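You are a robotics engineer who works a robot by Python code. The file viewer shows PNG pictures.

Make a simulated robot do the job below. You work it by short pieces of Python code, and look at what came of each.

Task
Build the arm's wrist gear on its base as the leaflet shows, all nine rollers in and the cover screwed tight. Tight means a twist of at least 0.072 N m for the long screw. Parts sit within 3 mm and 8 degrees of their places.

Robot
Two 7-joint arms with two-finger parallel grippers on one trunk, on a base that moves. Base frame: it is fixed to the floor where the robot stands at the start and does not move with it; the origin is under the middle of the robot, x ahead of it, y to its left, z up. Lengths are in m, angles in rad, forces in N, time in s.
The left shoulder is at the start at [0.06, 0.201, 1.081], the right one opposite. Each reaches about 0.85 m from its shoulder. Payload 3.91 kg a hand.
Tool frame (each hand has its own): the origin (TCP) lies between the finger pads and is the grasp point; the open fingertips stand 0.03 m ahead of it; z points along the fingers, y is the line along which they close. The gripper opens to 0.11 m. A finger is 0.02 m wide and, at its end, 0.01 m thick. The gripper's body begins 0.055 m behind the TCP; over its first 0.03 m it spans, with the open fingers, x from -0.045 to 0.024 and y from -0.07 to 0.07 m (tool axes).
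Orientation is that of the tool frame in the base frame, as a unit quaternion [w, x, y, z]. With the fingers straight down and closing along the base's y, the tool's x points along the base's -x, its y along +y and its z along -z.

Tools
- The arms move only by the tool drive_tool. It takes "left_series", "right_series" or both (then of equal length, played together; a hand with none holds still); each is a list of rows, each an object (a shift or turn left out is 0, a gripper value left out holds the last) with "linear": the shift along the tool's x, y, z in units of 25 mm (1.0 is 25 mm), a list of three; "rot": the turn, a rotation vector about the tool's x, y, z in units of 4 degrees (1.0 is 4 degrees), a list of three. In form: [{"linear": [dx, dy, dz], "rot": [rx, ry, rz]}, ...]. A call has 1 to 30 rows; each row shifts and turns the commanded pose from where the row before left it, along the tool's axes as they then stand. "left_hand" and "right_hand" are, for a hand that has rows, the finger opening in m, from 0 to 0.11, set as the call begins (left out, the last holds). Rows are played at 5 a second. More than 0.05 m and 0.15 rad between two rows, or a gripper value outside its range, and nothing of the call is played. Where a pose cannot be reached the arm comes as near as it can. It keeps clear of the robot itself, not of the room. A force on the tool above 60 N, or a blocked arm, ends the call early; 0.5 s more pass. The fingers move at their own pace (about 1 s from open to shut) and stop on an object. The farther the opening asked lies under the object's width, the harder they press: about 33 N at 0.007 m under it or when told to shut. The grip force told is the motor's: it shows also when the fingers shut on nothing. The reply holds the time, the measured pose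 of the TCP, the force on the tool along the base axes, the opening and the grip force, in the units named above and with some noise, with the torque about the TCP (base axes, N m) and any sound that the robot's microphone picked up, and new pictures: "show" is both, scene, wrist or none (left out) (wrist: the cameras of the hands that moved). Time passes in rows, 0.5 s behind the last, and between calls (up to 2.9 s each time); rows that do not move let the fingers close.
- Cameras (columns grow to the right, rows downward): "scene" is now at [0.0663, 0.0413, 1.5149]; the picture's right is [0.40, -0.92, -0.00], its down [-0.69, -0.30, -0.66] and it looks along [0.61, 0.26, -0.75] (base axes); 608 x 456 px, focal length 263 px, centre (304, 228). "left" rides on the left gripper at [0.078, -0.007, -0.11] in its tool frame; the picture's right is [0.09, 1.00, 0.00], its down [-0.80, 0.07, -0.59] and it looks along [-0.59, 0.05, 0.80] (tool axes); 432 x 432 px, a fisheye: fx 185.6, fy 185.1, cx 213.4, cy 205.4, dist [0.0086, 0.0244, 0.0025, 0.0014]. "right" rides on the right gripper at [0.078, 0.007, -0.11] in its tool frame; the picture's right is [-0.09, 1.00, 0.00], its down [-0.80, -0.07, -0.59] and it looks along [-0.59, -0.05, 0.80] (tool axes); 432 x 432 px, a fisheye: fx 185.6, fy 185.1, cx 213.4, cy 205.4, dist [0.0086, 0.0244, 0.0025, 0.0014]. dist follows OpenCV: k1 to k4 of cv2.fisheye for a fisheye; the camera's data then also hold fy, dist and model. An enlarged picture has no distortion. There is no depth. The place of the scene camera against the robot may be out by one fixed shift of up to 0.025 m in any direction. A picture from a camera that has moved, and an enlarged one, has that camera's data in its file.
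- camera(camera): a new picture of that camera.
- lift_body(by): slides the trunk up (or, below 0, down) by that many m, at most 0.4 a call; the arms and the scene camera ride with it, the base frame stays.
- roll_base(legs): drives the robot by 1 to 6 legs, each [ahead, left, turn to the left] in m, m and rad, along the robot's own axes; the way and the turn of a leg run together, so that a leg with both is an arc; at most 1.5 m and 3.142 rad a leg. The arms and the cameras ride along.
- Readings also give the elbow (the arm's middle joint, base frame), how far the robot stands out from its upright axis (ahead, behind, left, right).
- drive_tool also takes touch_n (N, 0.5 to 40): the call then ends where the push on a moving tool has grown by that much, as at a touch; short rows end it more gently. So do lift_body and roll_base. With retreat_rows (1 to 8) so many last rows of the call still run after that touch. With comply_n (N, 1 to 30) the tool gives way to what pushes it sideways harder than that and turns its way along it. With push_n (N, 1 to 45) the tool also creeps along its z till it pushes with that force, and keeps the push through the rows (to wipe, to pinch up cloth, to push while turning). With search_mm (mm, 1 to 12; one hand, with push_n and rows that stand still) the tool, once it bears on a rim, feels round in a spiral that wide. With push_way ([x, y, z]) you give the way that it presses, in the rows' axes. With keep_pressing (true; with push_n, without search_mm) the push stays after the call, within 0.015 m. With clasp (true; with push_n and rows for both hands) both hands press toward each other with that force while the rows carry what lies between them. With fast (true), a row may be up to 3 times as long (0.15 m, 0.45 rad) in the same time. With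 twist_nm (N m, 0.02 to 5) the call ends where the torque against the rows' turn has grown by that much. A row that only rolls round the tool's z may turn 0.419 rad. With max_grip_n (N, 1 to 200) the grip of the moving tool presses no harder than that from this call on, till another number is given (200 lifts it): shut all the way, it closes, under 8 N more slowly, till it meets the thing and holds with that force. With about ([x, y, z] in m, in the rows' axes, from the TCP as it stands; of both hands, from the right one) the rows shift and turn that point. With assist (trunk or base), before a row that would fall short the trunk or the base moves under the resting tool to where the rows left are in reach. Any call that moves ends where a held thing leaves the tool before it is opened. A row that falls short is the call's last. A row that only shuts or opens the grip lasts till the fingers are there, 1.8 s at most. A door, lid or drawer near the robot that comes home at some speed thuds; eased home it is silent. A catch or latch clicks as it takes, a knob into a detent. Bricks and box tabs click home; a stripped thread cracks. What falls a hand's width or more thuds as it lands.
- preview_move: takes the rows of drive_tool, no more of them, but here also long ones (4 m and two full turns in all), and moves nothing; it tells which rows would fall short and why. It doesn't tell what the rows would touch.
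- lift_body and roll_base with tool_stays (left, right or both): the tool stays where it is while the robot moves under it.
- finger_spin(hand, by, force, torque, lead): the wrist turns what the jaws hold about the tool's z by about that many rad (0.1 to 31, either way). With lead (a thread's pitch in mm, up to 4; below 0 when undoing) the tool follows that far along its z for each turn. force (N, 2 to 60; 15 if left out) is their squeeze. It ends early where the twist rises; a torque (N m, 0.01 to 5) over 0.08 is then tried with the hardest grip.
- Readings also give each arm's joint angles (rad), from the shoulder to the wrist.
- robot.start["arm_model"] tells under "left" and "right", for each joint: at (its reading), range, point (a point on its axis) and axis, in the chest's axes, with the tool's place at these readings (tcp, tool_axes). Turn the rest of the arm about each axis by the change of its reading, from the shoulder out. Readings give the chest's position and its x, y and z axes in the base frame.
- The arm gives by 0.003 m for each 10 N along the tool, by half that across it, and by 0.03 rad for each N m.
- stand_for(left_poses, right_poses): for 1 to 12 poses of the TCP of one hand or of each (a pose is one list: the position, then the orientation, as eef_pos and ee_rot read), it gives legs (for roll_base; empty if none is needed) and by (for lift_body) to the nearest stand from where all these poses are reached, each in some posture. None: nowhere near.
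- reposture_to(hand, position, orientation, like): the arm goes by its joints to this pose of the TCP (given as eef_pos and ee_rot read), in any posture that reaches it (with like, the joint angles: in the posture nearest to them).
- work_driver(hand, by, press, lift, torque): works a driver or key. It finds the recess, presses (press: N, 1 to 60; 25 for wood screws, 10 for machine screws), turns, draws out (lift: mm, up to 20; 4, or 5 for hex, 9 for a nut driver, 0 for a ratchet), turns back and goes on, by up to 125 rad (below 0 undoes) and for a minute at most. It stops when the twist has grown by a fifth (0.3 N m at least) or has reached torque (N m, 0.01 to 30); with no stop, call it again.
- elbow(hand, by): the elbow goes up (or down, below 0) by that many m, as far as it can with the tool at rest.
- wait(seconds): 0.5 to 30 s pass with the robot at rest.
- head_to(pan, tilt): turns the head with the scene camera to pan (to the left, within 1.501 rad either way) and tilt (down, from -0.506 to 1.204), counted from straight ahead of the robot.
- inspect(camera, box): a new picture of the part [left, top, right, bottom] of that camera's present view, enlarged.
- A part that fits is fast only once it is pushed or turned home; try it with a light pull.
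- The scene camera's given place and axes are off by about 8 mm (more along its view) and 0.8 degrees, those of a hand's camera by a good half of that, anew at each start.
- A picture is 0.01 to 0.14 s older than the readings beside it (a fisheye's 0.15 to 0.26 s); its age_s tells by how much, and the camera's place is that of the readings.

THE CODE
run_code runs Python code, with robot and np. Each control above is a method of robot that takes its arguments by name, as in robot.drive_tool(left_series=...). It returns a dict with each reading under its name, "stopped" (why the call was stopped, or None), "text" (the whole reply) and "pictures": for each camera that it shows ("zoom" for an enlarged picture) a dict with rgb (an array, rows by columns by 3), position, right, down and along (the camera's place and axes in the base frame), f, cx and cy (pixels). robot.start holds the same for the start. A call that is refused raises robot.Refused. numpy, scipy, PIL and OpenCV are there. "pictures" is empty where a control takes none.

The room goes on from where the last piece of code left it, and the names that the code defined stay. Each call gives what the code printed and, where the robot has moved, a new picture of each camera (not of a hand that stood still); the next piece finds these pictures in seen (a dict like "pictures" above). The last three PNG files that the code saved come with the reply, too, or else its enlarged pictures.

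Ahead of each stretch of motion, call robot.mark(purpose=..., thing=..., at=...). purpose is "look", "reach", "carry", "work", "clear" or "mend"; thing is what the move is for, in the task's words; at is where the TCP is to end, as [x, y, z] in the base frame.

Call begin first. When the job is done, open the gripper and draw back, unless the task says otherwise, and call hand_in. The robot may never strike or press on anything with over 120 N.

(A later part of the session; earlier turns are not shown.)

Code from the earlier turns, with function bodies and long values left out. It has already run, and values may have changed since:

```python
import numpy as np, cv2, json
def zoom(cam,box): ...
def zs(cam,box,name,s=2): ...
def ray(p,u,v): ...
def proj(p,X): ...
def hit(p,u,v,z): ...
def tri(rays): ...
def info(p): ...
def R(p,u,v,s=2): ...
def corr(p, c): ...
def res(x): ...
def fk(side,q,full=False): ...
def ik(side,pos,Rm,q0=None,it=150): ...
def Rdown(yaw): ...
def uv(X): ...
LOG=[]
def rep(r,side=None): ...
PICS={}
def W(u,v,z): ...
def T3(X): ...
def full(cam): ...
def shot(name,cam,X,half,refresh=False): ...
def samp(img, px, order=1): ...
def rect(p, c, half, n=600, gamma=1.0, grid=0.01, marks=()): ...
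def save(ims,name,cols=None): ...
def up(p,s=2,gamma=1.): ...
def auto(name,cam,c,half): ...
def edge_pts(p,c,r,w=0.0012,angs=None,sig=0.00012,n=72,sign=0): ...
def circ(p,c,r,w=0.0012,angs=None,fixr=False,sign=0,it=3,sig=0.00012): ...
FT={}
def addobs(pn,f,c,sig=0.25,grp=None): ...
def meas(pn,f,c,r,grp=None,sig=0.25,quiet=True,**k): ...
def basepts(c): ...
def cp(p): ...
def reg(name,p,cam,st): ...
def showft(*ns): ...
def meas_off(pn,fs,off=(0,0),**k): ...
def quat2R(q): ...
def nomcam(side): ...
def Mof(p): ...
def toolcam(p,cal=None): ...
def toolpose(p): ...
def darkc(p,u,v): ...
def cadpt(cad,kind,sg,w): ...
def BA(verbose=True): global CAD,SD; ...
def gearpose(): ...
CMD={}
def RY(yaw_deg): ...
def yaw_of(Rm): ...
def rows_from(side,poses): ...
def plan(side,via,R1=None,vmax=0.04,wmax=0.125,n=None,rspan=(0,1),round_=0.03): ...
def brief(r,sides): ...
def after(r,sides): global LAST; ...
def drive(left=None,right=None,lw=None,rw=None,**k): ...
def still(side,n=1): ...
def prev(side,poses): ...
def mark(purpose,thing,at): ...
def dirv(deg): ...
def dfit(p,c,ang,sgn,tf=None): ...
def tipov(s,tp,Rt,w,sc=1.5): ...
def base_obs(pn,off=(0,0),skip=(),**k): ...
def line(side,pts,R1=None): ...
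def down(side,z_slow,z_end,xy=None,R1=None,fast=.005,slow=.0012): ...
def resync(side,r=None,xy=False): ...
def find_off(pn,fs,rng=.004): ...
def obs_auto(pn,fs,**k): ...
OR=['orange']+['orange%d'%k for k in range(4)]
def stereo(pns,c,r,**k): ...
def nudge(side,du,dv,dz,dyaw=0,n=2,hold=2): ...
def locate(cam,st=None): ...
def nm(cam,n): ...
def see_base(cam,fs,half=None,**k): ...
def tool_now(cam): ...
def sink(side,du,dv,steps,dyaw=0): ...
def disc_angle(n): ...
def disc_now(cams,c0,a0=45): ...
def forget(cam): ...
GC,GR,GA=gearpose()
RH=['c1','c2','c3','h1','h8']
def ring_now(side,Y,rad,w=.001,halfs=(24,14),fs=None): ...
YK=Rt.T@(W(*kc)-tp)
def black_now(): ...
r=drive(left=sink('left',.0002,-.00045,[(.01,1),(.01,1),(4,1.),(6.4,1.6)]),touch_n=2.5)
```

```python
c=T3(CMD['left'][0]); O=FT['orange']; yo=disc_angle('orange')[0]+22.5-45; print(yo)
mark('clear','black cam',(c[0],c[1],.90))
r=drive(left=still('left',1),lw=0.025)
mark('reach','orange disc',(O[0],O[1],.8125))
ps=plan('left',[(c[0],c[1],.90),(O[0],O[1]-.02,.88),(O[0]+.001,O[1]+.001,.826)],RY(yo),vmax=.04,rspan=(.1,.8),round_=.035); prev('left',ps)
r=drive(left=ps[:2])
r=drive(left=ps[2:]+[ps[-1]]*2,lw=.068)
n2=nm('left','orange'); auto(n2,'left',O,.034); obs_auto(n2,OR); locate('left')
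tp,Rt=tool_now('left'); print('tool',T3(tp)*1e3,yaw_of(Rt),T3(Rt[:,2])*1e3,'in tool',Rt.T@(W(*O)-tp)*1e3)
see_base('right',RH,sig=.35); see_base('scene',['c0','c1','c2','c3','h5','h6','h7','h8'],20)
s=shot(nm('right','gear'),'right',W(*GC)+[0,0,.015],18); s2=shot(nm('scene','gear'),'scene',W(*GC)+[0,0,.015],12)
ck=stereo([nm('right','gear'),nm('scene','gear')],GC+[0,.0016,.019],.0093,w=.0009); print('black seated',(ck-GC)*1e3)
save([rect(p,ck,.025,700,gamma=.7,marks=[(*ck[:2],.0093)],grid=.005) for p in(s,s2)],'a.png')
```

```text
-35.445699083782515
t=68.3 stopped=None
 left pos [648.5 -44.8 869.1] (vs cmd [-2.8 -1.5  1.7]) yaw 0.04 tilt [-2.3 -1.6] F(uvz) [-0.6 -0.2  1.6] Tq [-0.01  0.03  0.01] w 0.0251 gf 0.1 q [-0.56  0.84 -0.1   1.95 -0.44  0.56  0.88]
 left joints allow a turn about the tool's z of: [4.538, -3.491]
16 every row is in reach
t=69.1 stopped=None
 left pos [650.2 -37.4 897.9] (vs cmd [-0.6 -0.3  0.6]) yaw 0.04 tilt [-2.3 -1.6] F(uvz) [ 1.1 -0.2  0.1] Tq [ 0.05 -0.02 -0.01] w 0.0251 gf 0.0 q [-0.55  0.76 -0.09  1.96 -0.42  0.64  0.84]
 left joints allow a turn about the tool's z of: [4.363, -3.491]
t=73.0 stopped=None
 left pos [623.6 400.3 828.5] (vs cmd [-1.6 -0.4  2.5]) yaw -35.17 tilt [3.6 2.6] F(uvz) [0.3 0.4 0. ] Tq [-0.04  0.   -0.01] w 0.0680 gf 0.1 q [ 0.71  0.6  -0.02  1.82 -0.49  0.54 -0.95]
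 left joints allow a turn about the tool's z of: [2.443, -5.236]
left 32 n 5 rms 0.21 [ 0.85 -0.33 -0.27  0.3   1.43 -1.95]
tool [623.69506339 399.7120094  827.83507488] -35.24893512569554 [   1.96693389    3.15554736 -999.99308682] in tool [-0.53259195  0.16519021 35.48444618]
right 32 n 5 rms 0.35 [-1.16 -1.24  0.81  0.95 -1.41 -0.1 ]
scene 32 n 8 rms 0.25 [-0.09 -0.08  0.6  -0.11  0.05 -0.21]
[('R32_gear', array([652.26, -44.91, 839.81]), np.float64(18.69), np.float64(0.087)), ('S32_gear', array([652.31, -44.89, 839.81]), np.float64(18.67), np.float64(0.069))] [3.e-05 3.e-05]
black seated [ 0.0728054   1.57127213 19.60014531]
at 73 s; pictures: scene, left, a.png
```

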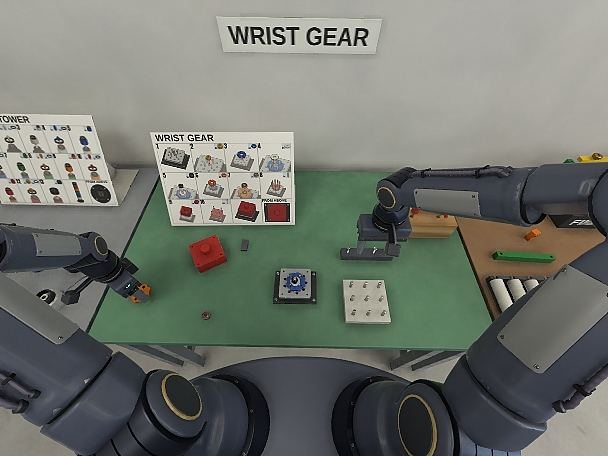

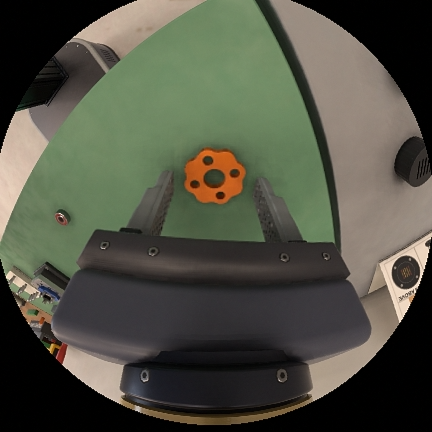

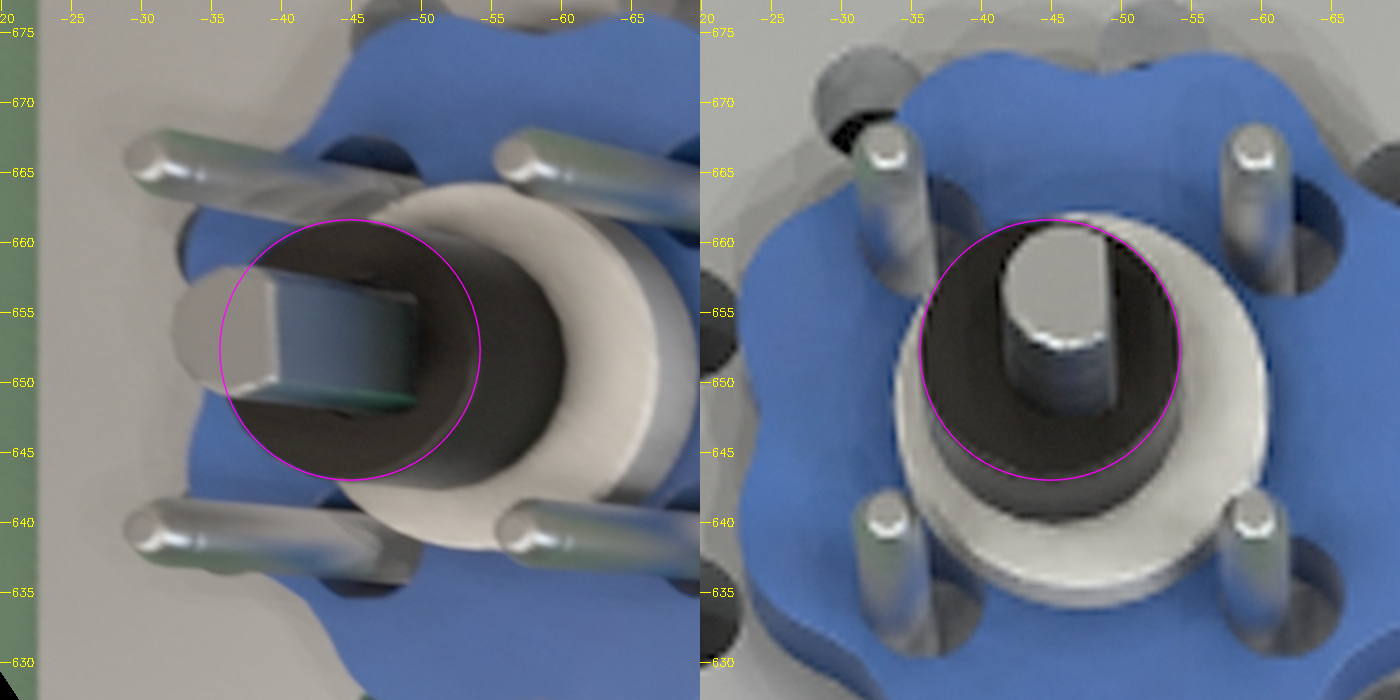

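```python
c=T3(CMD['left'][0]); d=O-T3(tp)
r=drive(left=plan('left',[(c[0]+d[0]*.5,c[1]+d[1]*.5,c[2]+d[2]+.0202)],vmax=.006))
r=drive(left=still('left',1),lw=0.0,max_grip_n=15)
assert 0.048<r['left_grip_width']<0.058
c=T3(CMD['left'][0]); tx=ck[:2]+[.0013,.0014]
mark('carry','orange disc',(tx[0],tx[1],.86))
ps=plan('left',[(c[0],c[1],.88),(tx[0],tx[1]+.04,.897),(tx[0],tx[1],.897),(tx[0],tx[1],.8718)],RY(-67.6),vmax=.04,rspan=(.06,.8),round_=.035); prev('left',ps)
r=drive(left=ps+[ps[-1]]*2)
see_base('left',['c0','c3','h4','h5'],56); see_base('right',['c1','c2','h1','h8'],sig=.35)
tp,Rt=tool_now('left'); print('tool',T3(tp)*1e3,yaw_of(Rt),T3(Rt[:,2])*1e3)
cd,ang=disc_now(['left','right'],T3(tp+Rt@np.array([0,0,.0203]))); print('in tool',Rt.T@(W(*cd)-tp)*1e3)
```

```text
t=74.1 stopped=None
 left pos [624.  400.  812.8] (vs cmd [-1.6 -0.7  2.1]) yaw -35.05 tilt [3.6 2.6] F(uvz) [-0.2 -0.7  0.4] Tq [ 0.01 -0.    0.01] w 0.0680 gf 0.0 q [ 0.71  0.64 -0.04  1.8  -0.5   0.51 -0.94]
 left joints allow a turn about the tool's z of: [2.443, -5.236]
t=75.8 stopped=None
 left pos [622.2 400.1 811.9] (vs cmd [-3.4 -0.6  1.2]) yaw -35.17 tilt [ 1.8 -0.9] F(uvz) [-0.5 -0.7  0.7] Tq [-0.03  0.01  0.02] w 0.0529 gf 12.8 q [ 0.72  0.64 -0.03  1.8  -0.5   0.51 -0.95]
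 left joints allow a turn about the tool's z of: [2.443, -5.236]
16 every row is in reach
t=80.3 stopped=None
 left pos [651.8 -45.3 872.4] (vs cmd [-1.7 -1.8  0.6]) yaw -67.55 tilt [ 4.3 -1.3] F(uvz) [ 0.8 -0.8 -0.8] Tq [-0.03 -0.01  0.01] w 0.0529 gf 12.8 q [-0.36  0.84  0.15  1.94 -0.73  0.66 -0.07]
 left joints allow a turn about the tool's z of: [3.316, -4.538]
left 35 n 4 rms 0.14 [ 0.06  1.04 -0.07 -0.52  0.59 -1.04]
right 35 n 4 rms 0.55 [ 0.33 -0.86  0.48  0.19  0.37 -1.01]
tool [651.67098919 -45.83352835 873.45352475] -67.66296712419343 [   5.64471245   -1.05057724 -999.98351662]
[('L35_disc', array([665.  , -33.24, 853.32]), np.float64(9.05), np.float64(0.026)), ('R35_disc', array([665.  , -33.24, 853.32]), np.float64(8.76), np.float64(0.064))] [0. 0.]
[('L35_disc', array([638.91, -33.1 , 853.16]), np.float64(9.06), np.float64(0.023)), ('R35_disc', array([638.93, -33.1 , 853.16]), np.float64(8.86), np.float64(0.036))] [1.e-05 1.e-05]
[('L35_disc', array([638.82, -59.3 , 853.18]), np.float64(9.08), np.float64(0.028)), ('R35_disc', array([638.93, -59.29, 853.18]), np.float64(8.81), np.float64(0.03))] [5.e-05 5.e-05]
[('L35_disc', array([664.94, -59.38, 853.37]), np.float64(9.09), np.float64(0.021)), ('R35_disc', array([665.  , -59.37, 853.37]), np.float64(8.72), np.float64(0.051))] [3.e-05 3.e-05]
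disc - shaft [-0.27  0.21 33.04] turn -0.16 z [ 0.06 -0.1  -0.07  0.11]
in tool [-4.31313245e-01 -7.89329600e-03  2.01972195e+01]
at 80 s; pictures: scene, left, a.png
```

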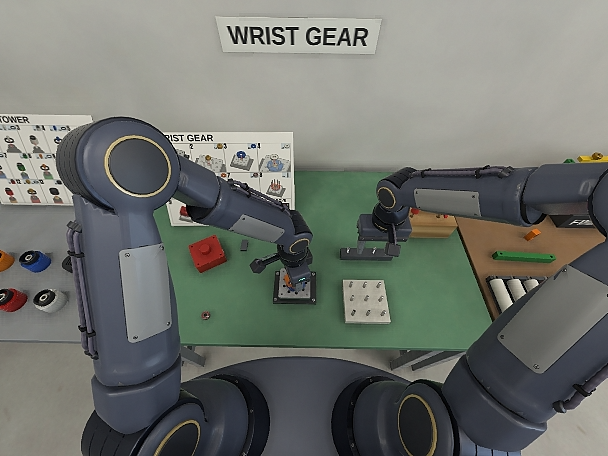

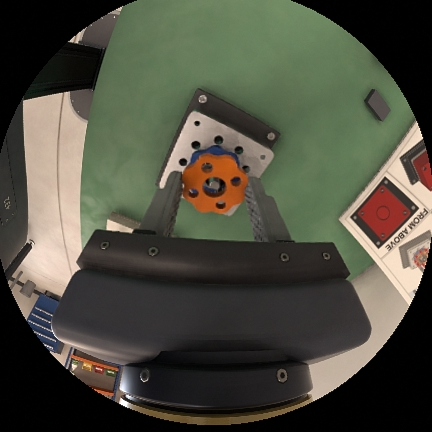

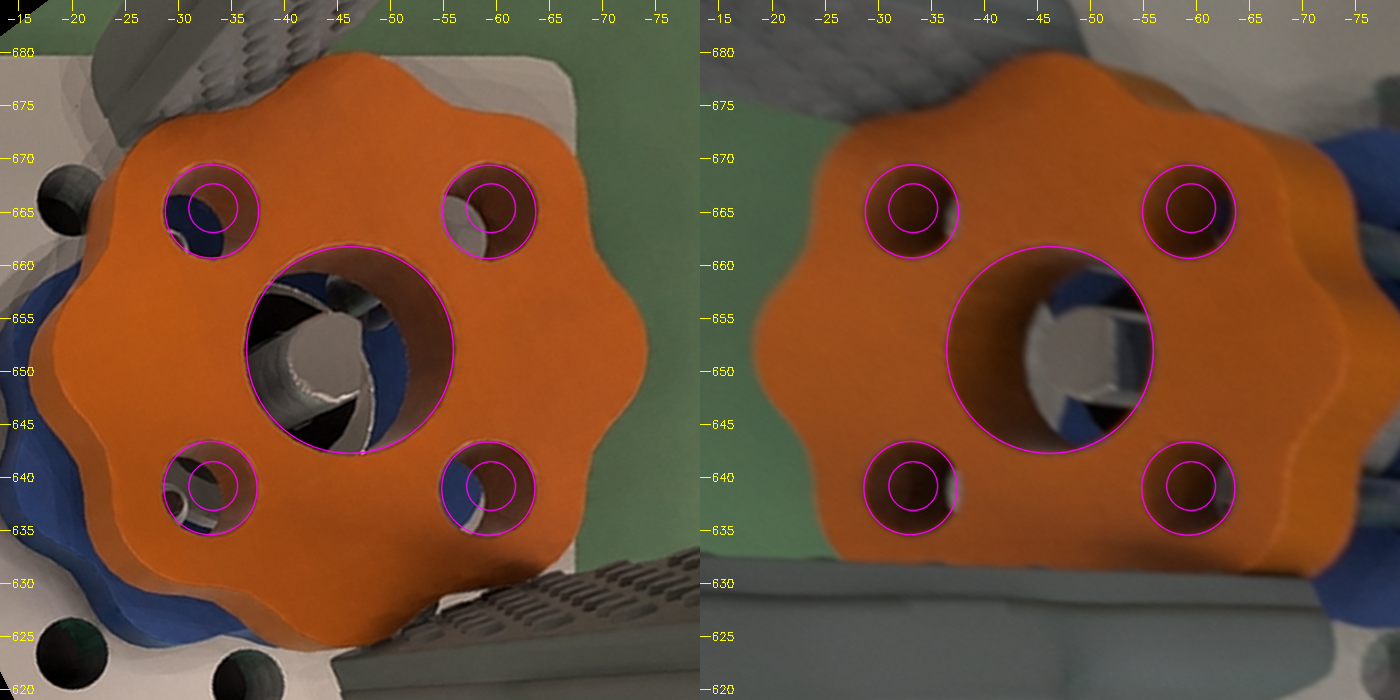

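```python
YD=Rt.T@(W(*cd)-tp)
r=drive(left=nudge('left',.00025,.0007,-.0046,.1,n=3))
see_base('left',['c0','c3','h4','h5'],58); see_base('right',['c1','c2','h1','h8'],sig=.35)
tp,Rt=tool_now('left'); print('pred',(T3(tp+Rt@YD)-GC)*1e3)
cd,ang=disc_now(['left','right'],T3(tp+Rt@YD))
```

```text
t=81.3 stopped=None
 left pos [652.  -44.2 867. ] (vs cmd [-1.8 -1.4 -0.2]) yaw -67.55 tilt [4.2 1.5] F(uvz) [ 0.1 -0.1 -0.5] Tq [-0.04  0.    0.  ] w 0.0529 gf 12.6 q [-0.36  0.85  0.14  1.94 -0.74  0.65 -0.07]
 left joints allow a turn about the tool's z of: [3.316, -4.538]
left 36 n 4 rms 0.14 [ 1.13 -1.44 -0.48  1.13  1.32 -0.96]
right 36 n 4 rms 0.54 [ 0.37 -0.79  0.48  0.22  0.32 -0.81]
pred [ 0.21363927  1.73370756 28.11349052]
[('L36_disc', array([665.49, -31.65, 848.51]), np.float64(9.04), np.float64(0.025)), ('R36_disc', array([665.32, -31.69, 848.51]), np.float64(8.78), np.float64(0.064))] [8.e-05 8.e-05]
[('L36_disc', array([639.42, -31.54, 848.31]), np.float64(9.05), np.float64(0.022)), ('R36_disc', array([639.27, -31.56, 848.31]), np.float64(8.86), np.float64(0.039))] [7.e-05 7.e-05]
[('L36_disc', array([639.31, -57.71, 848.31]), np.float64(9.07), np.float64(0.024)), ('R36_disc', array([639.23, -57.72, 848.31]), np.float64(8.82), np.float64(0.028))] [4.e-05 4.e-05]
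[('L36_disc', array([665.43, -57.77, 848.53]), np.float64(9.06), np.float64(0.023)), ('R36_disc', array([665.32, -57.78, 848.53]), np.float64(8.77), np.float64(0.053))] [5.e-05 5.e-05]
disc - shaft [ 0.14  1.8  28.2 ] turn -0.15 z [ 0.1  -0.1  -0.11  0.11]
at 81 s; pictures: scene, left, a.png
```

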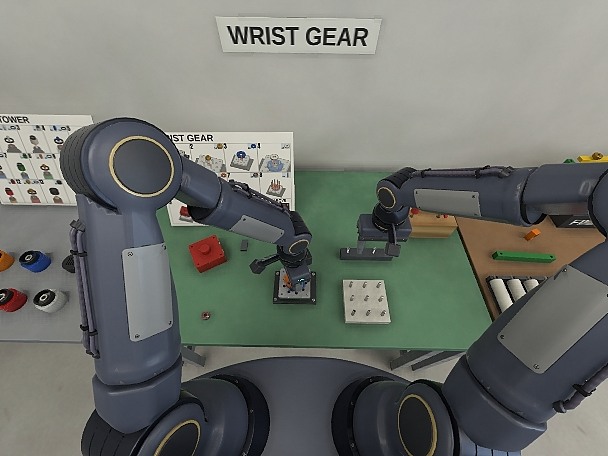

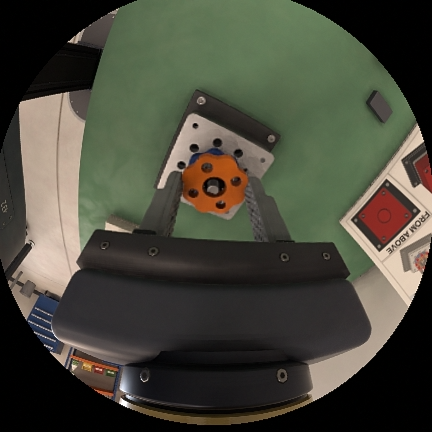

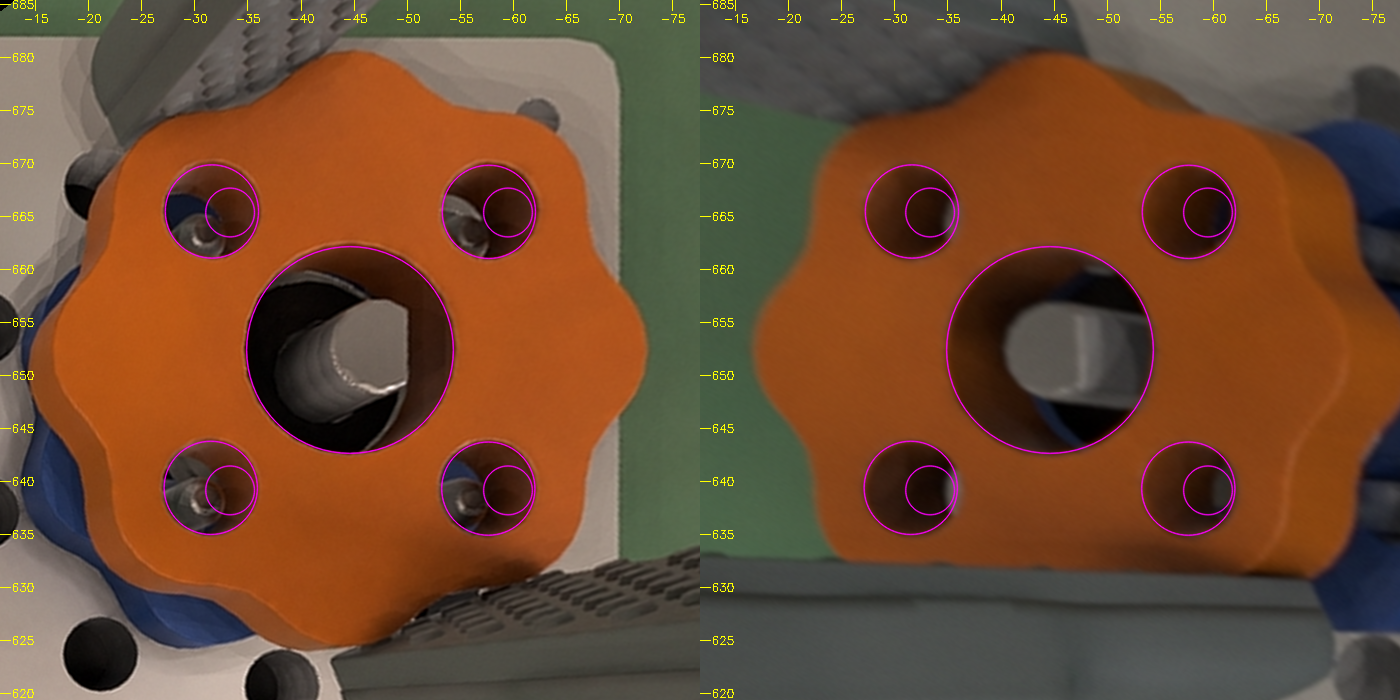

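```python
r=drive(left=sink('left',0,-.00005,[(3,1.),(4,2),(3.6,.9)]),touch_n=3)
if r['stopped']: resync('left')
see_base('left',['c0','c3','h4','h5'],60); see_base('right',['c1','c2','h1','h8'],sig=.35)
tp,Rt=tool_now('left'); print('pred',(T3(tp+Rt@YD)-GC)*1e3)
cd,ang=disc_now(['left','right'],T3(tp+Rt@YD))
```

```text
t=82.2 stopped=stopped in row 2 (left hand): the force on the tool changed by as much as was asked; the commanded pose now lies on the row's line, as far along as the tool got
 left pos [652.6 -45.8 867. ] (vs cmd [-1.2 -3.  10.4]) yaw -67.55 tilt [ 4.3 -1.3] F(uvz) [-0.2  0.3  0.1] Tq [-0.02  0.03 -0.01] w 0.0529 gf 13.0 q [-0.36  0.85  0.14  1.94 -0.74  0.65 -0.07]
 left joints allow a turn about the tool's z of: [3.316, -4.538]
 stopped in row 2 (left hand): the force on the tool changed by as much as was asked; the commanded pose now lies on the row's line, as far along as the tool got
left 37 n 4 rms 0.14 [ 0.62 -0.27 -0.6   0.39  0.57 -0.37]
right 37 n 4 rms 0.46 [ 0.35 -0.79  0.48  0.27  0.16 -0.72]
pred [ 1.16692925  1.17715016 27.68826992]
[('L37_disc', array([666.38, -32.18, 848.15]), np.float64(9.05), np.float64(0.022)), ('R37_disc', array([666.32, -32.19, 848.15]), np.float64(8.75), np.float64(0.063))] [3.e-05 3.e-05]
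[('L37_disc', array([640.32, -32.06, 847.94]), np.float64(9.05), np.float64(0.018)), ('R37_disc', array([640.27, -32.07, 847.94]), np.float64(8.88), np.float64(0.037))] [2.e-05 2.e-05]
[('L37_disc', array([640.24, -58.24, 847.96]), np.float64(9.07), np.float64(0.023)), ('R37_disc', array([640.26, -58.24, 847.96]), np.float64(8.82), np.float64(0.032))] [1.e-05 1.e-05]
[('L37_disc', array([666.34, -58.31, 848.16]), np.float64(9.06), np.float64(0.019)), ('R37_disc', array([666.34, -58.31, 848.16]), np.float64(8.75), np.float64(0.05))] [0. 0.]
disc - shaft [ 1.1   1.27 27.84] turn -0.13 z [ 0.1  -0.11 -0.09  0.11]
at 82 s; pictures: scene, a.png
```

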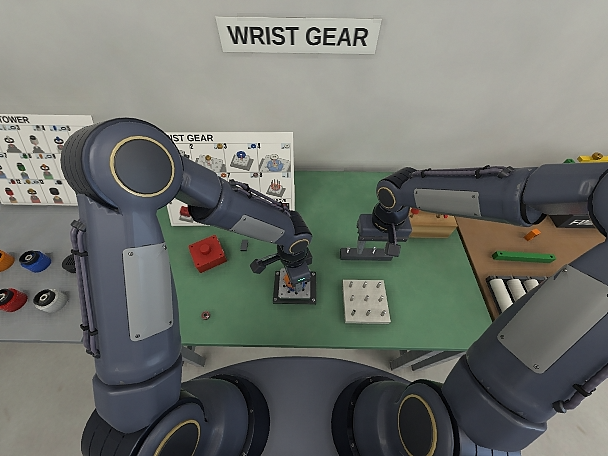

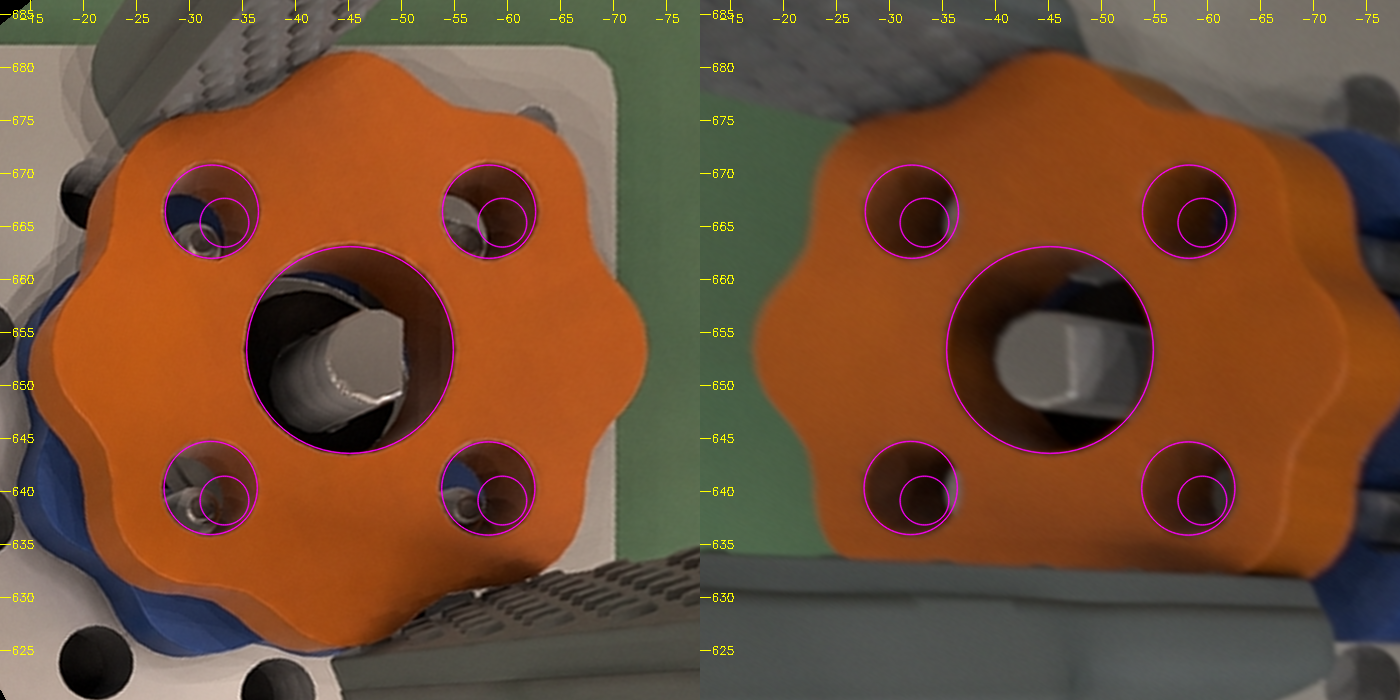

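```python
for i in range(2):
    r=after(robot.wait(seconds=0.6),['left'])
    see_base('left',['c0','c3','h4','h5'],60)
    tp,Rt=tool_now('left'); print('pred',(T3(tp+Rt@YD)-GC)*1e3)
for l in LOG[-6:]: print(l['t'],l['left_joint angles'],l['chest position'],l['trunk travel left (down, up)'])
```

```text
t=82.8 stopped=None
 left pos [652.6 -45.8 867. ] (vs cmd [-1.2 -3.   0. ]) yaw -67.55 tilt [ 4.3 -1.3] F(uvz) [ 0.3 -0.5  0.7] Tq [0.01 0.01 0.05] w 0.0529 gf 12.7 q [-0.36  0.85  0.14  1.94 -0.74  0.65 -0.07]
left 38 n 4 rms 0.12 [ 0.6  -0.28 -0.61  0.39  0.61 -0.39]
pred [ 1.16835751  1.18860943 27.69955946]
t=83.4 stopped=None
 left pos [652.6 -45.8 867. ] (vs cmd [-1.2 -3.   0. ]) yaw -67.55 tilt [5.7 0.1] F(uvz) [ 0.4 -0.3  1. ] Tq [ 0.01  0.04 -0.02] w 0.0529 gf 12.2 q [-0.36  0.85  0.14  1.94 -0.74  0.65 -0.07]
left 39 n 4 rms 0.11 [ 0.6  -0.28 -0.64  0.4   0.67 -0.49]
pred [ 1.16944702  1.21185708 27.7181198 ]
75.8 [0.717, 0.641, -0.031, 1.805, -0.497, 0.506, -0.948] [0.2757, 0.0259, 1.081] [-0.525, 0.065]
80.3 [-0.361, 0.84, 0.148, 1.943, -0.731, 0.663, -0.068] [0.2773, 0.0247, 1.0797] [-0.525, 0.065]
81.3 [-0.36, 0.85, 0.14, 1.941, -0.738, 0.653, -0.066] [0.2773, 0.0247, 1.0797] [-0.525, 0.065]
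82.2 [-0.36, 0.852, 0.141, 1.937, -0.738, 0.653, -0.068] [0.2772, 0.0247, 1.0797] [-0.525, 0.065]
82.8 [-0.36, 0.852, 0.141, 1.937, -0.738, 0.653, -0.068] [0.2772, 0.0247, 1.0797] [-0.525, 0.065]
83.4 [-0.36, 0.852, 0.141, 1.937, -0.738, 0.653, -0.068] [0.2772, 0.0247, 1.0797] [-0.525, 0.065]
at 83 s; pictures: scene, 304_zoom.png, 307_zoom.png
```

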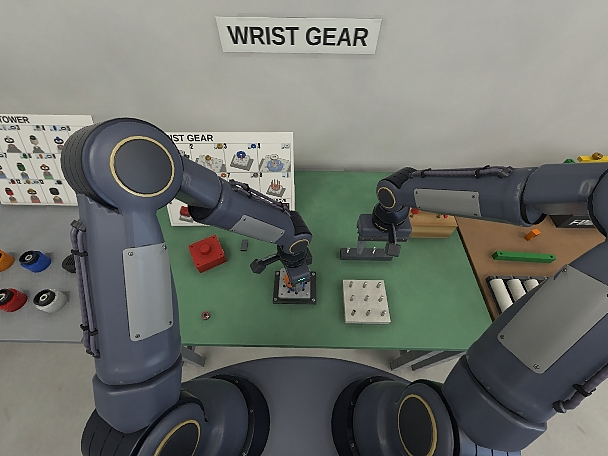

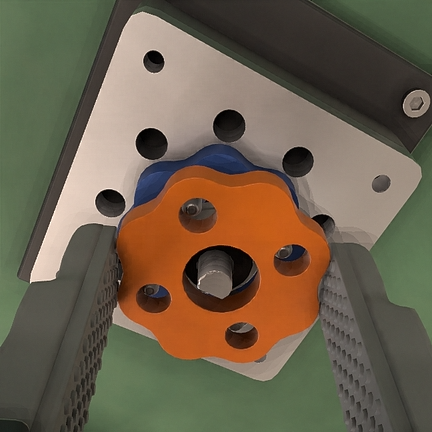

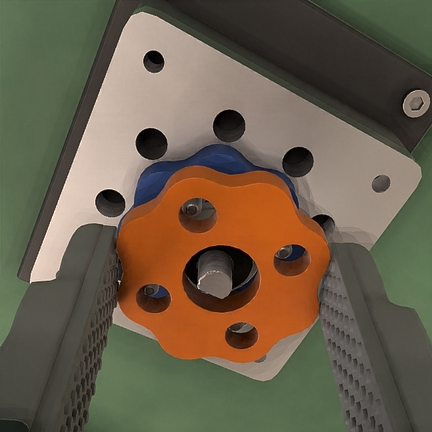

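```python
r=drive(left=nudge('left',-.0009,.00025,0,0,n=1,hold=2))
see_base('left',['c0','c3','h4','h5'],60)
tp,Rt=tool_now('left'); print('pred',(T3(tp+Rt@YD)-GC)*1e3, r['left_joint angles'])
```

```text
t=84.1 stopped=None
 left pos [652.4 -43.9 867. ] (vs cmd [-0.5 -1.3  0. ]) yaw -67.55 tilt [5.7 0.1] F(uvz) [-0.9  1.3 -0.8] Tq [ 0.01 -0.01  0.  ] w 0.0529 gf 12.7 q [-0.36  0.85  0.14  1.94 -0.74  0.65 -0.07]
 left joints allow a turn about the tool's z of: [3.316, -4.538]
left 40 n 4 rms 0.1 [ 0.25 -0.28  0.07  0.3   0.58 -0.89]
pred [-0.03187492  1.90215964 27.95806318] [-0.36, 0.85, 0.14, 1.943, -0.738, 0.651, -0.066]
at 84 s; pictures: scene, 311_zoom.png
```

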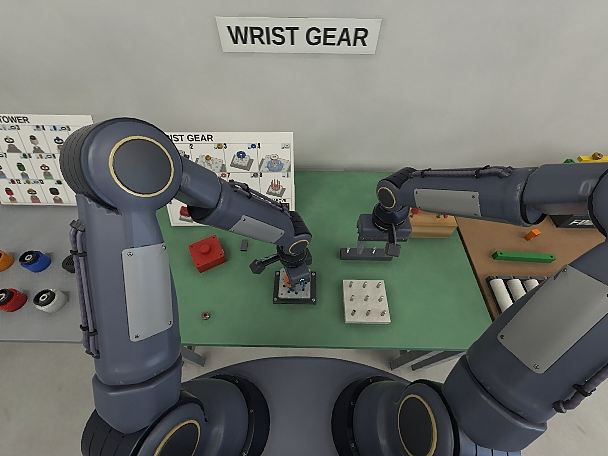

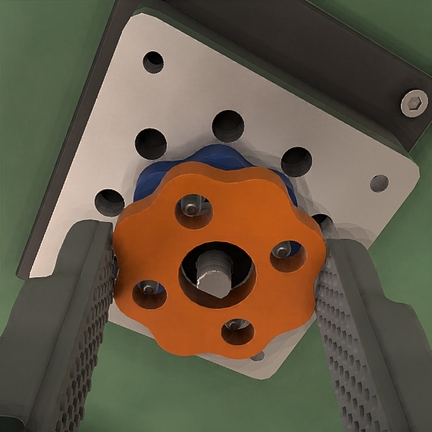

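```python
mark('work','orange disc',(ck[0],ck[1],.86))
r=drive(left=still('left',3),push_n=5,search_mm=2)
resync('left')
see_base('left',['c0','c3','h4','h5'],60); see_base('right',['c1','c2','h1','h8'],sig=.35)
tp,Rt=tool_now('left'); print('pred',(T3(tp+Rt@YD)-GC)*1e3)
cd,ang=disc_now(['left','right'],T3(tp+Rt@YD))
```

```text
t=90.6 stopped=stopped in row 3 (left hand): it sank and bears again, or is held from two sides; the commanded pose is now the measured one
 left pos [650.9 -44.6 858.7] (vs cmd [-2.  -2.  -8.3]) yaw -66.94 tilt [5.6 3. ] F(uvz) [ 1.7  2.6 -0.7] Tq [ 0.06 -0.   -0.04] w 0.0529 gf 13.0 q [-0.37  0.87  0.12  1.94 -0.75  0.63 -0.04]
 left joints allow a turn about the tool's z of: [3.316, -4.538]
 the left tool went since the first touch: [-0.0001, -0.001, 0.0002]
 stopped in row 3 (left hand): it sank and bears again, or is held from two sides; the commanded pose is now the measured one
left 41 n 4 rms 0.12 [ 1.1  -0.17 -0.78  0.2   0.45  0.59]
right 41 n 4 rms 0.52 [ 0.37 -0.82  0.6   0.1   0.35 -0.96]
pred [-0.55627613  0.62271262 19.89391826]
[('L41_disc', array([664.59, -32.57, 840.63]), np.float64(9.11), np.float64(0.031)), ('R41_disc', array([664.42, -32.61, 840.63]), np.float64(8.96), np.float64(0.049))] [8.e-05 8.e-05]
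[('L41_disc', array([638.5 , -32.79, 840.42]), np.float64(9.1), np.float64(0.031)), ('R41_disc', array([638.34, -32.81, 840.42]), np.float64(8.97), np.float64(0.061))] [8.e-05 8.e-05]
[('L41_disc', array([638.7 , -58.91, 840.3 ]), np.float64(9.1), np.float64(0.023)), ('R41_disc', array([638.6 , -58.92, 840.3 ]), np.float64(8.98), np.float64(0.045))] [5.e-05 5.e-05]
[('L41_disc', array([664.84, -58.68, 840.47]), np.float64(9.08), np.float64(0.025)), ('R41_disc', array([664.72, -58.7 , 840.47]), np.float64(8.94), np.float64(0.034))] [6.e-05 6.e-05]
disc - shaft [-0.62  0.73 20.24] turn 0.53 z [ 0.17 -0.03 -0.16  0.02]
at 91 s; pictures: scene, left, a.png
```

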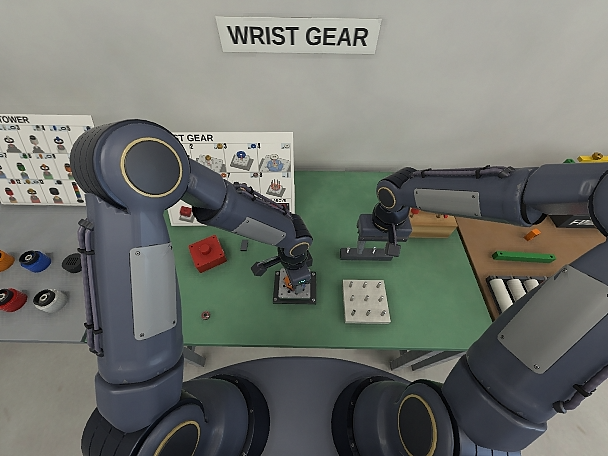

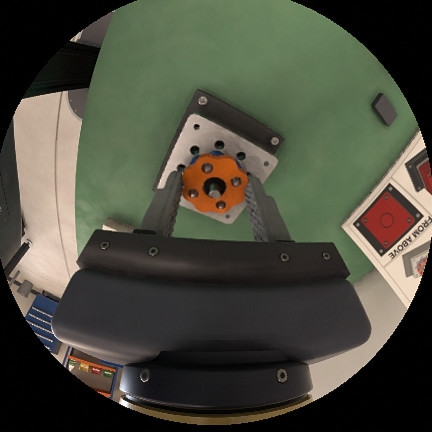

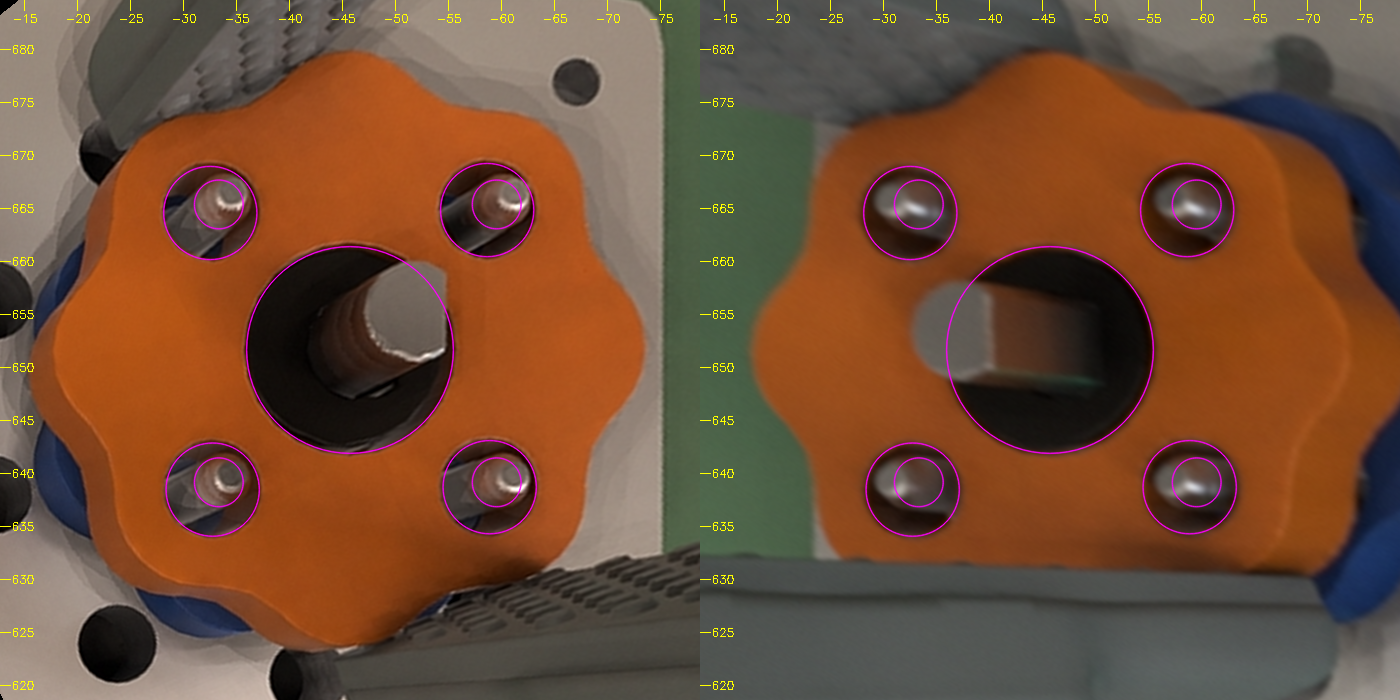

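```python
p,Rm=CMD['left']; CMD['left']=(p+W(-.0005,-.0013,0),RY(-66.95))
r=drive(left=nudge('left',.0005,.0007,0,-.55,n=1,hold=2))
see_base('left',['c0','c3','h4','h5'],60); see_base('right',['c1','c2','h1','h8'],sig=.35)
tp,Rt=tool_now('left'); print('pred',(T3(tp+Rt@YD)-GC)*1e3)
cd,ang=disc_now(['left','right'],T3(tp+Rt@YD))
```

```text
t=91.3 stopped=None
 left pos [650.9 -44.6 858.9] (vs cmd [-2.  -1.4  0.2]) yaw -67.45 tilt [4.1 4.3] F(uvz) [ 0.3  2.  -1. ] Tq [0.01 0.01 0.03] w 0.0529 gf 13.0 q [-0.37  0.87  0.12  1.94 -0.75  0.64 -0.05]
 left joints allow a turn about the tool's z of: [3.316, -4.538]
left 42 n 4 rms 0.16 [ 0.92 -0.19  0.04  0.28  0.89 -0.93]
right 42 n 4 rms 0.62 [ 0.44 -0.82  0.58  0.15  0.31 -0.78]
pred [-0.65294681  0.7140173  20.11563446]
[('L42_disc', array([664.59, -32.61, 840.73]), np.float64(9.1), np.float64(0.024)), ('R42_disc', array([664.51, -32.63, 840.73]), np.float64(8.96), np.float64(0.054))] [4.e-05 4.e-05]
[('L42_disc', array([638.47, -32.63, 840.56]), np.float64(9.1), np.float64(0.03)), ('R42_disc', array([638.42, -32.64, 840.56]), np.float64(9.0), np.float64(0.054))] [3.e-05 3.e-05]
[('L42_disc', array([638.47, -58.77, 840.38]), np.float64(9.09), np.float64(0.024)), ('R42_disc', array([638.47, -58.77, 840.38]), np.float64(8.97), np.float64(0.042))] [0. 0.]
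[('L42_disc', array([664.61, -58.75, 840.53]), np.float64(9.07), np.float64(0.027)), ('R42_disc', array([664.59, -58.75, 840.53]), np.float64(8.95), np.float64(0.04))] [1.e-05 1.e-05]
disc - shaft [-0.69  0.78 20.33] turn 0.06 z [ 0.18  0.01 -0.17 -0.02]
at 91 s; pictures: scene, a.png
```

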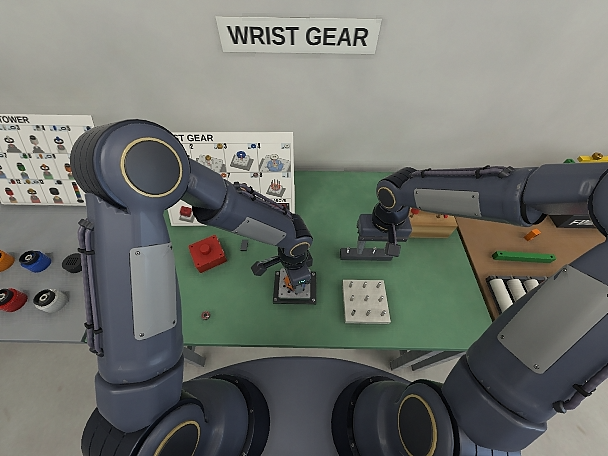

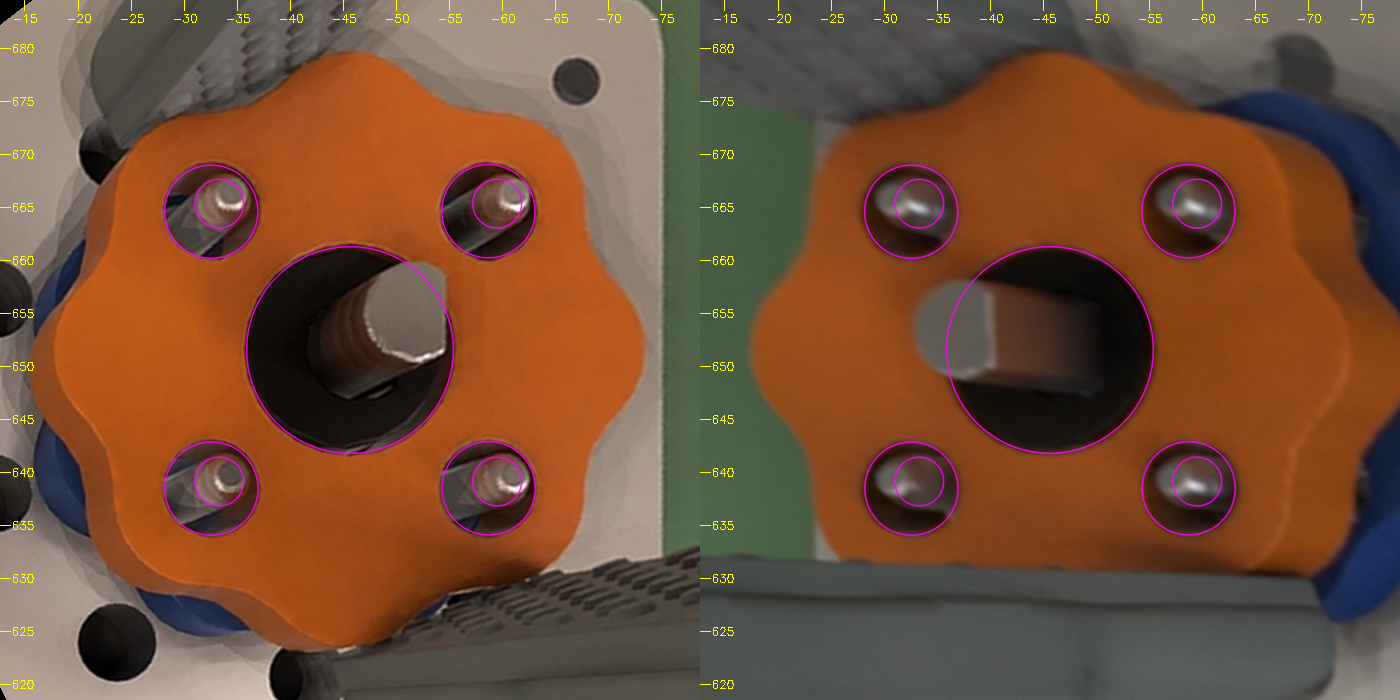

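```python
r=drive(left=nudge('left',.0006,.0009,-.0004,-.1,n=1,hold=2))
see_base('left',['c0','c3','h4','h5'],60); see_base('right',['c1','c2','h1','h8'],sig=.35)
tp,Rt=tool_now('left'); print('pred',(T3(tp+Rt@YD)-GC)*1e3)
cd,ang=disc_now(['left','right'],T3(tp+Rt@YD))
```

```text
t=92.0 stopped=None
 left pos [651.7 -45.4 859.1] (vs cmd [-1.8 -3.1  0.8]) yaw -67.45 tilt [4.1 4.3] F(uvz) [ 0.6 -0.9  0.6] Tq [-0.03  0.    0.01] w 0.0529 gf 12.6 q [-0.37  0.87  0.12  1.94 -0.75  0.63 -0.05]
 left joints allow a turn about the tool's z of: [3.316, -4.538]
left 43 n 4 rms 0.15 [ 0.53  0.23 -0.35  0.1   1.11 -1.46]
right 43 n 4 rms 0.41 [ 0.28 -0.76  0.38  0.35  0.15 -0.67]
pred [ 0.10233023  0.99847937 19.73489477]
[('L43_disc', array([665.34, -32.34, 840.32]), np.float64(9.1), np.float64(0.026)), ('R43_disc', array([665.27, -32.36, 840.32]), np.float64(8.96), np.float64(0.056))] [3.e-05 3.e-05]
[('L43_disc', array([639.21, -32.35, 840.19]), np.float64(9.1), np.float64(0.024)), ('R43_disc', array([639.16, -32.36, 840.19]), np.float64(9.02), np.float64(0.039))] [3.e-05 3.e-05]
[('L43_disc', array([639.22, -58.5 , 840.06]), np.float64(9.12), np.float64(0.031)), ('R43_disc', array([639.18, -58.5 , 840.06]), np.float64(9.01), np.float64(0.038))] [2.e-05 2.e-05]
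[('L43_disc', array([665.38, -58.5 , 840.19]), np.float64(9.1), np.float64(0.022)), ('R43_disc', array([665.35, -58.5 , 840.19]), np.float64(8.97), np.float64(0.032))] [1.e-05 1.e-05]
disc - shaft [ 0.06  1.04 19.97] turn 0.05 z [ 0.13 -0.   -0.13  0.  ]
at 92 s; pictures: scene, a.png
```

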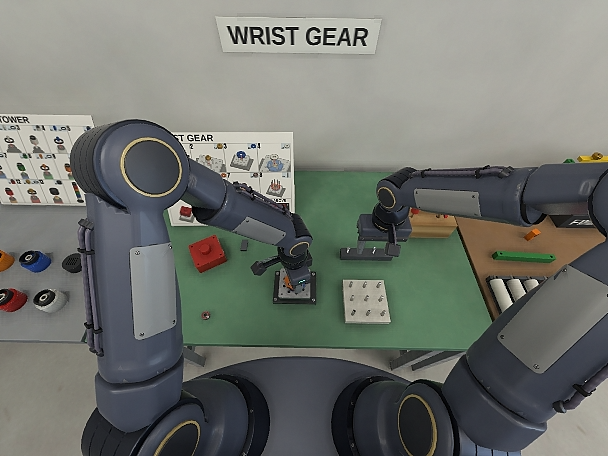

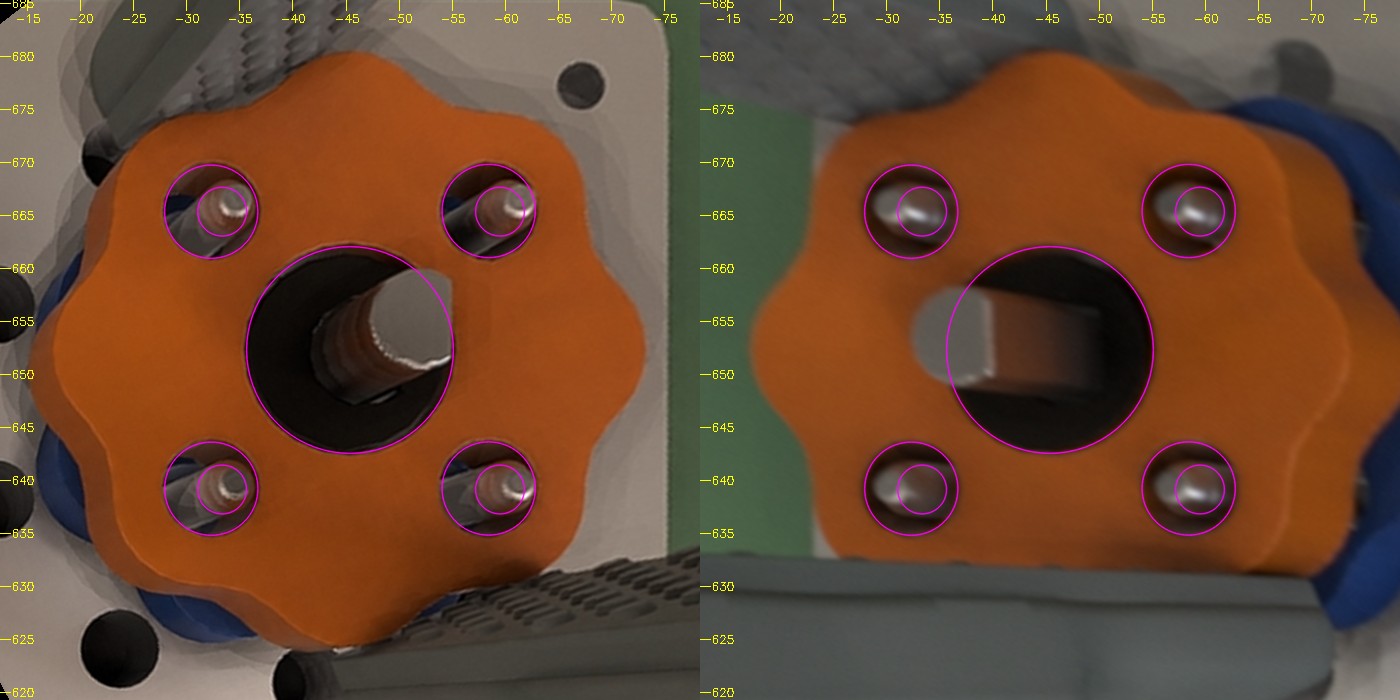

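```python
r=drive(left=nudge('left',0,.0004,-.0002,0,n=1,hold=0))
c=T3(CMD['left'][0]); Bg=FT['bearing']
mark('clear','orange disc',(c[0],c[1],.895))
r=drive(left=still('left',1),lw=0.060)
mark('reach','bearing',(Bg[0],Bg[1],.813))
ps=plan('left',[(c[0],c[1],.895),(Bg[0]+.005,Bg[1]-.02,.875),(Bg[0]+.0015,Bg[1]+.001,.825)],RY(-90),vmax=.035,rspan=(.15,.8),round_=.03); prev('left',ps)
r=drive(left=ps[:2])
r=drive(left=ps[2:]+[ps[-1]]*2,lw=.036)
n=nm('left','bearing'); auto(n,'left',Bg,.016); obs_auto(n,['bearing'],sign=1,w=.0008); locate('left')
tp,Rt=tool_now('left'); print('tool',T3(tp)*1e3,yaw_of(Rt),T3(Rt[:,2])*1e3,'in tool',Rt.T@(W(*Bg)-tp)*1e3)
see_base('right',['c1','c2','c3','h1','h8'],sig=.35); see_base('scene',['c0','c1','c2','c3','h6','h7'],20)
cd,ang=disc_now(['scene','right'],GC+[0,.0013,.0196])
```

```text
t=92.4 stopped=None
 left pos [651.  -45.3 859.6] (vs cmd [-2.5 -3.4  1.5]) yaw -67.55 tilt [4.1 4.3] F(uvz) [-0.6 -1.   2. ] Tq [-0.08  0.03  0.  ] w 0.0529 gf 12.6 q [-0.36  0.87  0.12  1.94 -0.75  0.63 -0.06]
 left joints allow a turn about the tool's z of: [3.316, -4.538]
t=94.1 stopped=None
 left pos [651.2 -43.2 858.9] (vs cmd [-2.3 -1.3  0.8]) yaw -67.45 tilt [9.8 4.5] F(uvz) [-0.8 -0.5 -0.6] Tq [ 0.04 -0.01 -0.01] w 0.0599 gf 0.1 q [-0.37  0.87  0.12  1.95 -0.75  0.62 -0.05]
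 left joints allow a turn about the tool's z of: [3.316, -4.538]
12 every row is in reach
t=94.9 stopped=None
 left pos [648.6 -41.3 887.1] (vs cmd [-4.3 -1.3  0.8]) yaw -67.55 tilt [9.9 1.7] F(uvz) [-1.1 -0.4  0. ] Tq [0.02 0.   0.  ] w 0.0599 gf 0.0 q [-0.36  0.8   0.16  1.96 -0.71  0.69 -0.08]
 left joints allow a turn about the tool's z of: [3.316, -4.538]
t=97.5 stopped=None
 left pos [564.4 196.6 825.5] (vs cmd [-2.5 -1.3  0.5]) yaw -90.02 tilt [8.8 1.3] F(uvz) [ 0.9 -0.2 -0.8] Tq [-0.01  0.01  0.05] w 0.0358 gf 0.0 q [ 0.17  0.59 -0.17  2.36 -1.26  0.25 -0.64]
 left joints allow a turn about the tool's z of: [2.443, -6.109]
left 47 n 1 rms 0.0 [-0.04  0.    0.   -0.   -0.03 -0.  ]
tool [564.53892403 195.98707025 826.79932228] -90.05005848582651 [ 8.11079140e+00  7.78228178e-01 -9.99966804e+02] in tool [ 0.88844694  0.60927438 34.62484918]
right 47 n 5 rms 0.65 [ 0.53 -0.06  0.04  0.4   0.96  1.47]
scene 47 n 6 rms 0.18 [-0.04 -0.04  0.41 -0.08 -0.01 -0.16]
[('S47_disc', array([665.36, -31.51, 840.18]), np.float64(9.08), np.float64(0.027)), ('R47_disc', array([665.43, -31.48, 840.18]), np.float64(8.9), np.float64(0.047))] [4.e-05 4.e-05]
[('S47_disc', array([639.21, -31.47, 840.1 ]), np.float64(9.09), np.float64(0.033)), ('R47_disc', array([639.31, -31.41, 840.1 ]), np.float64(8.92), np.float64(0.041))] [5.e-05 5.e-05]
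[('S47_disc', array([639.15, -57.59, 840.12]), np.float64(9.08), np.float64(0.036)), ('R47_disc', array([639.26, -57.53, 840.12]), np.float64(8.96), np.float64(0.045))] [6.e-05 6.e-05]
[('S47_disc', array([665.31, -57.61, 840.17]), np.float64(9.06), np.float64(0.038)), ('R47_disc', array([665.42, -57.57, 840.17]), np.float64(8.92), np.float64(0.036))] [5.e-05 5.e-05]
disc - shaft [ 0.1   1.94 19.93] turn -0.09 z [ 0.04 -0.04 -0.02  0.03]
at 98 s; pictures: scene, left, a.png
```

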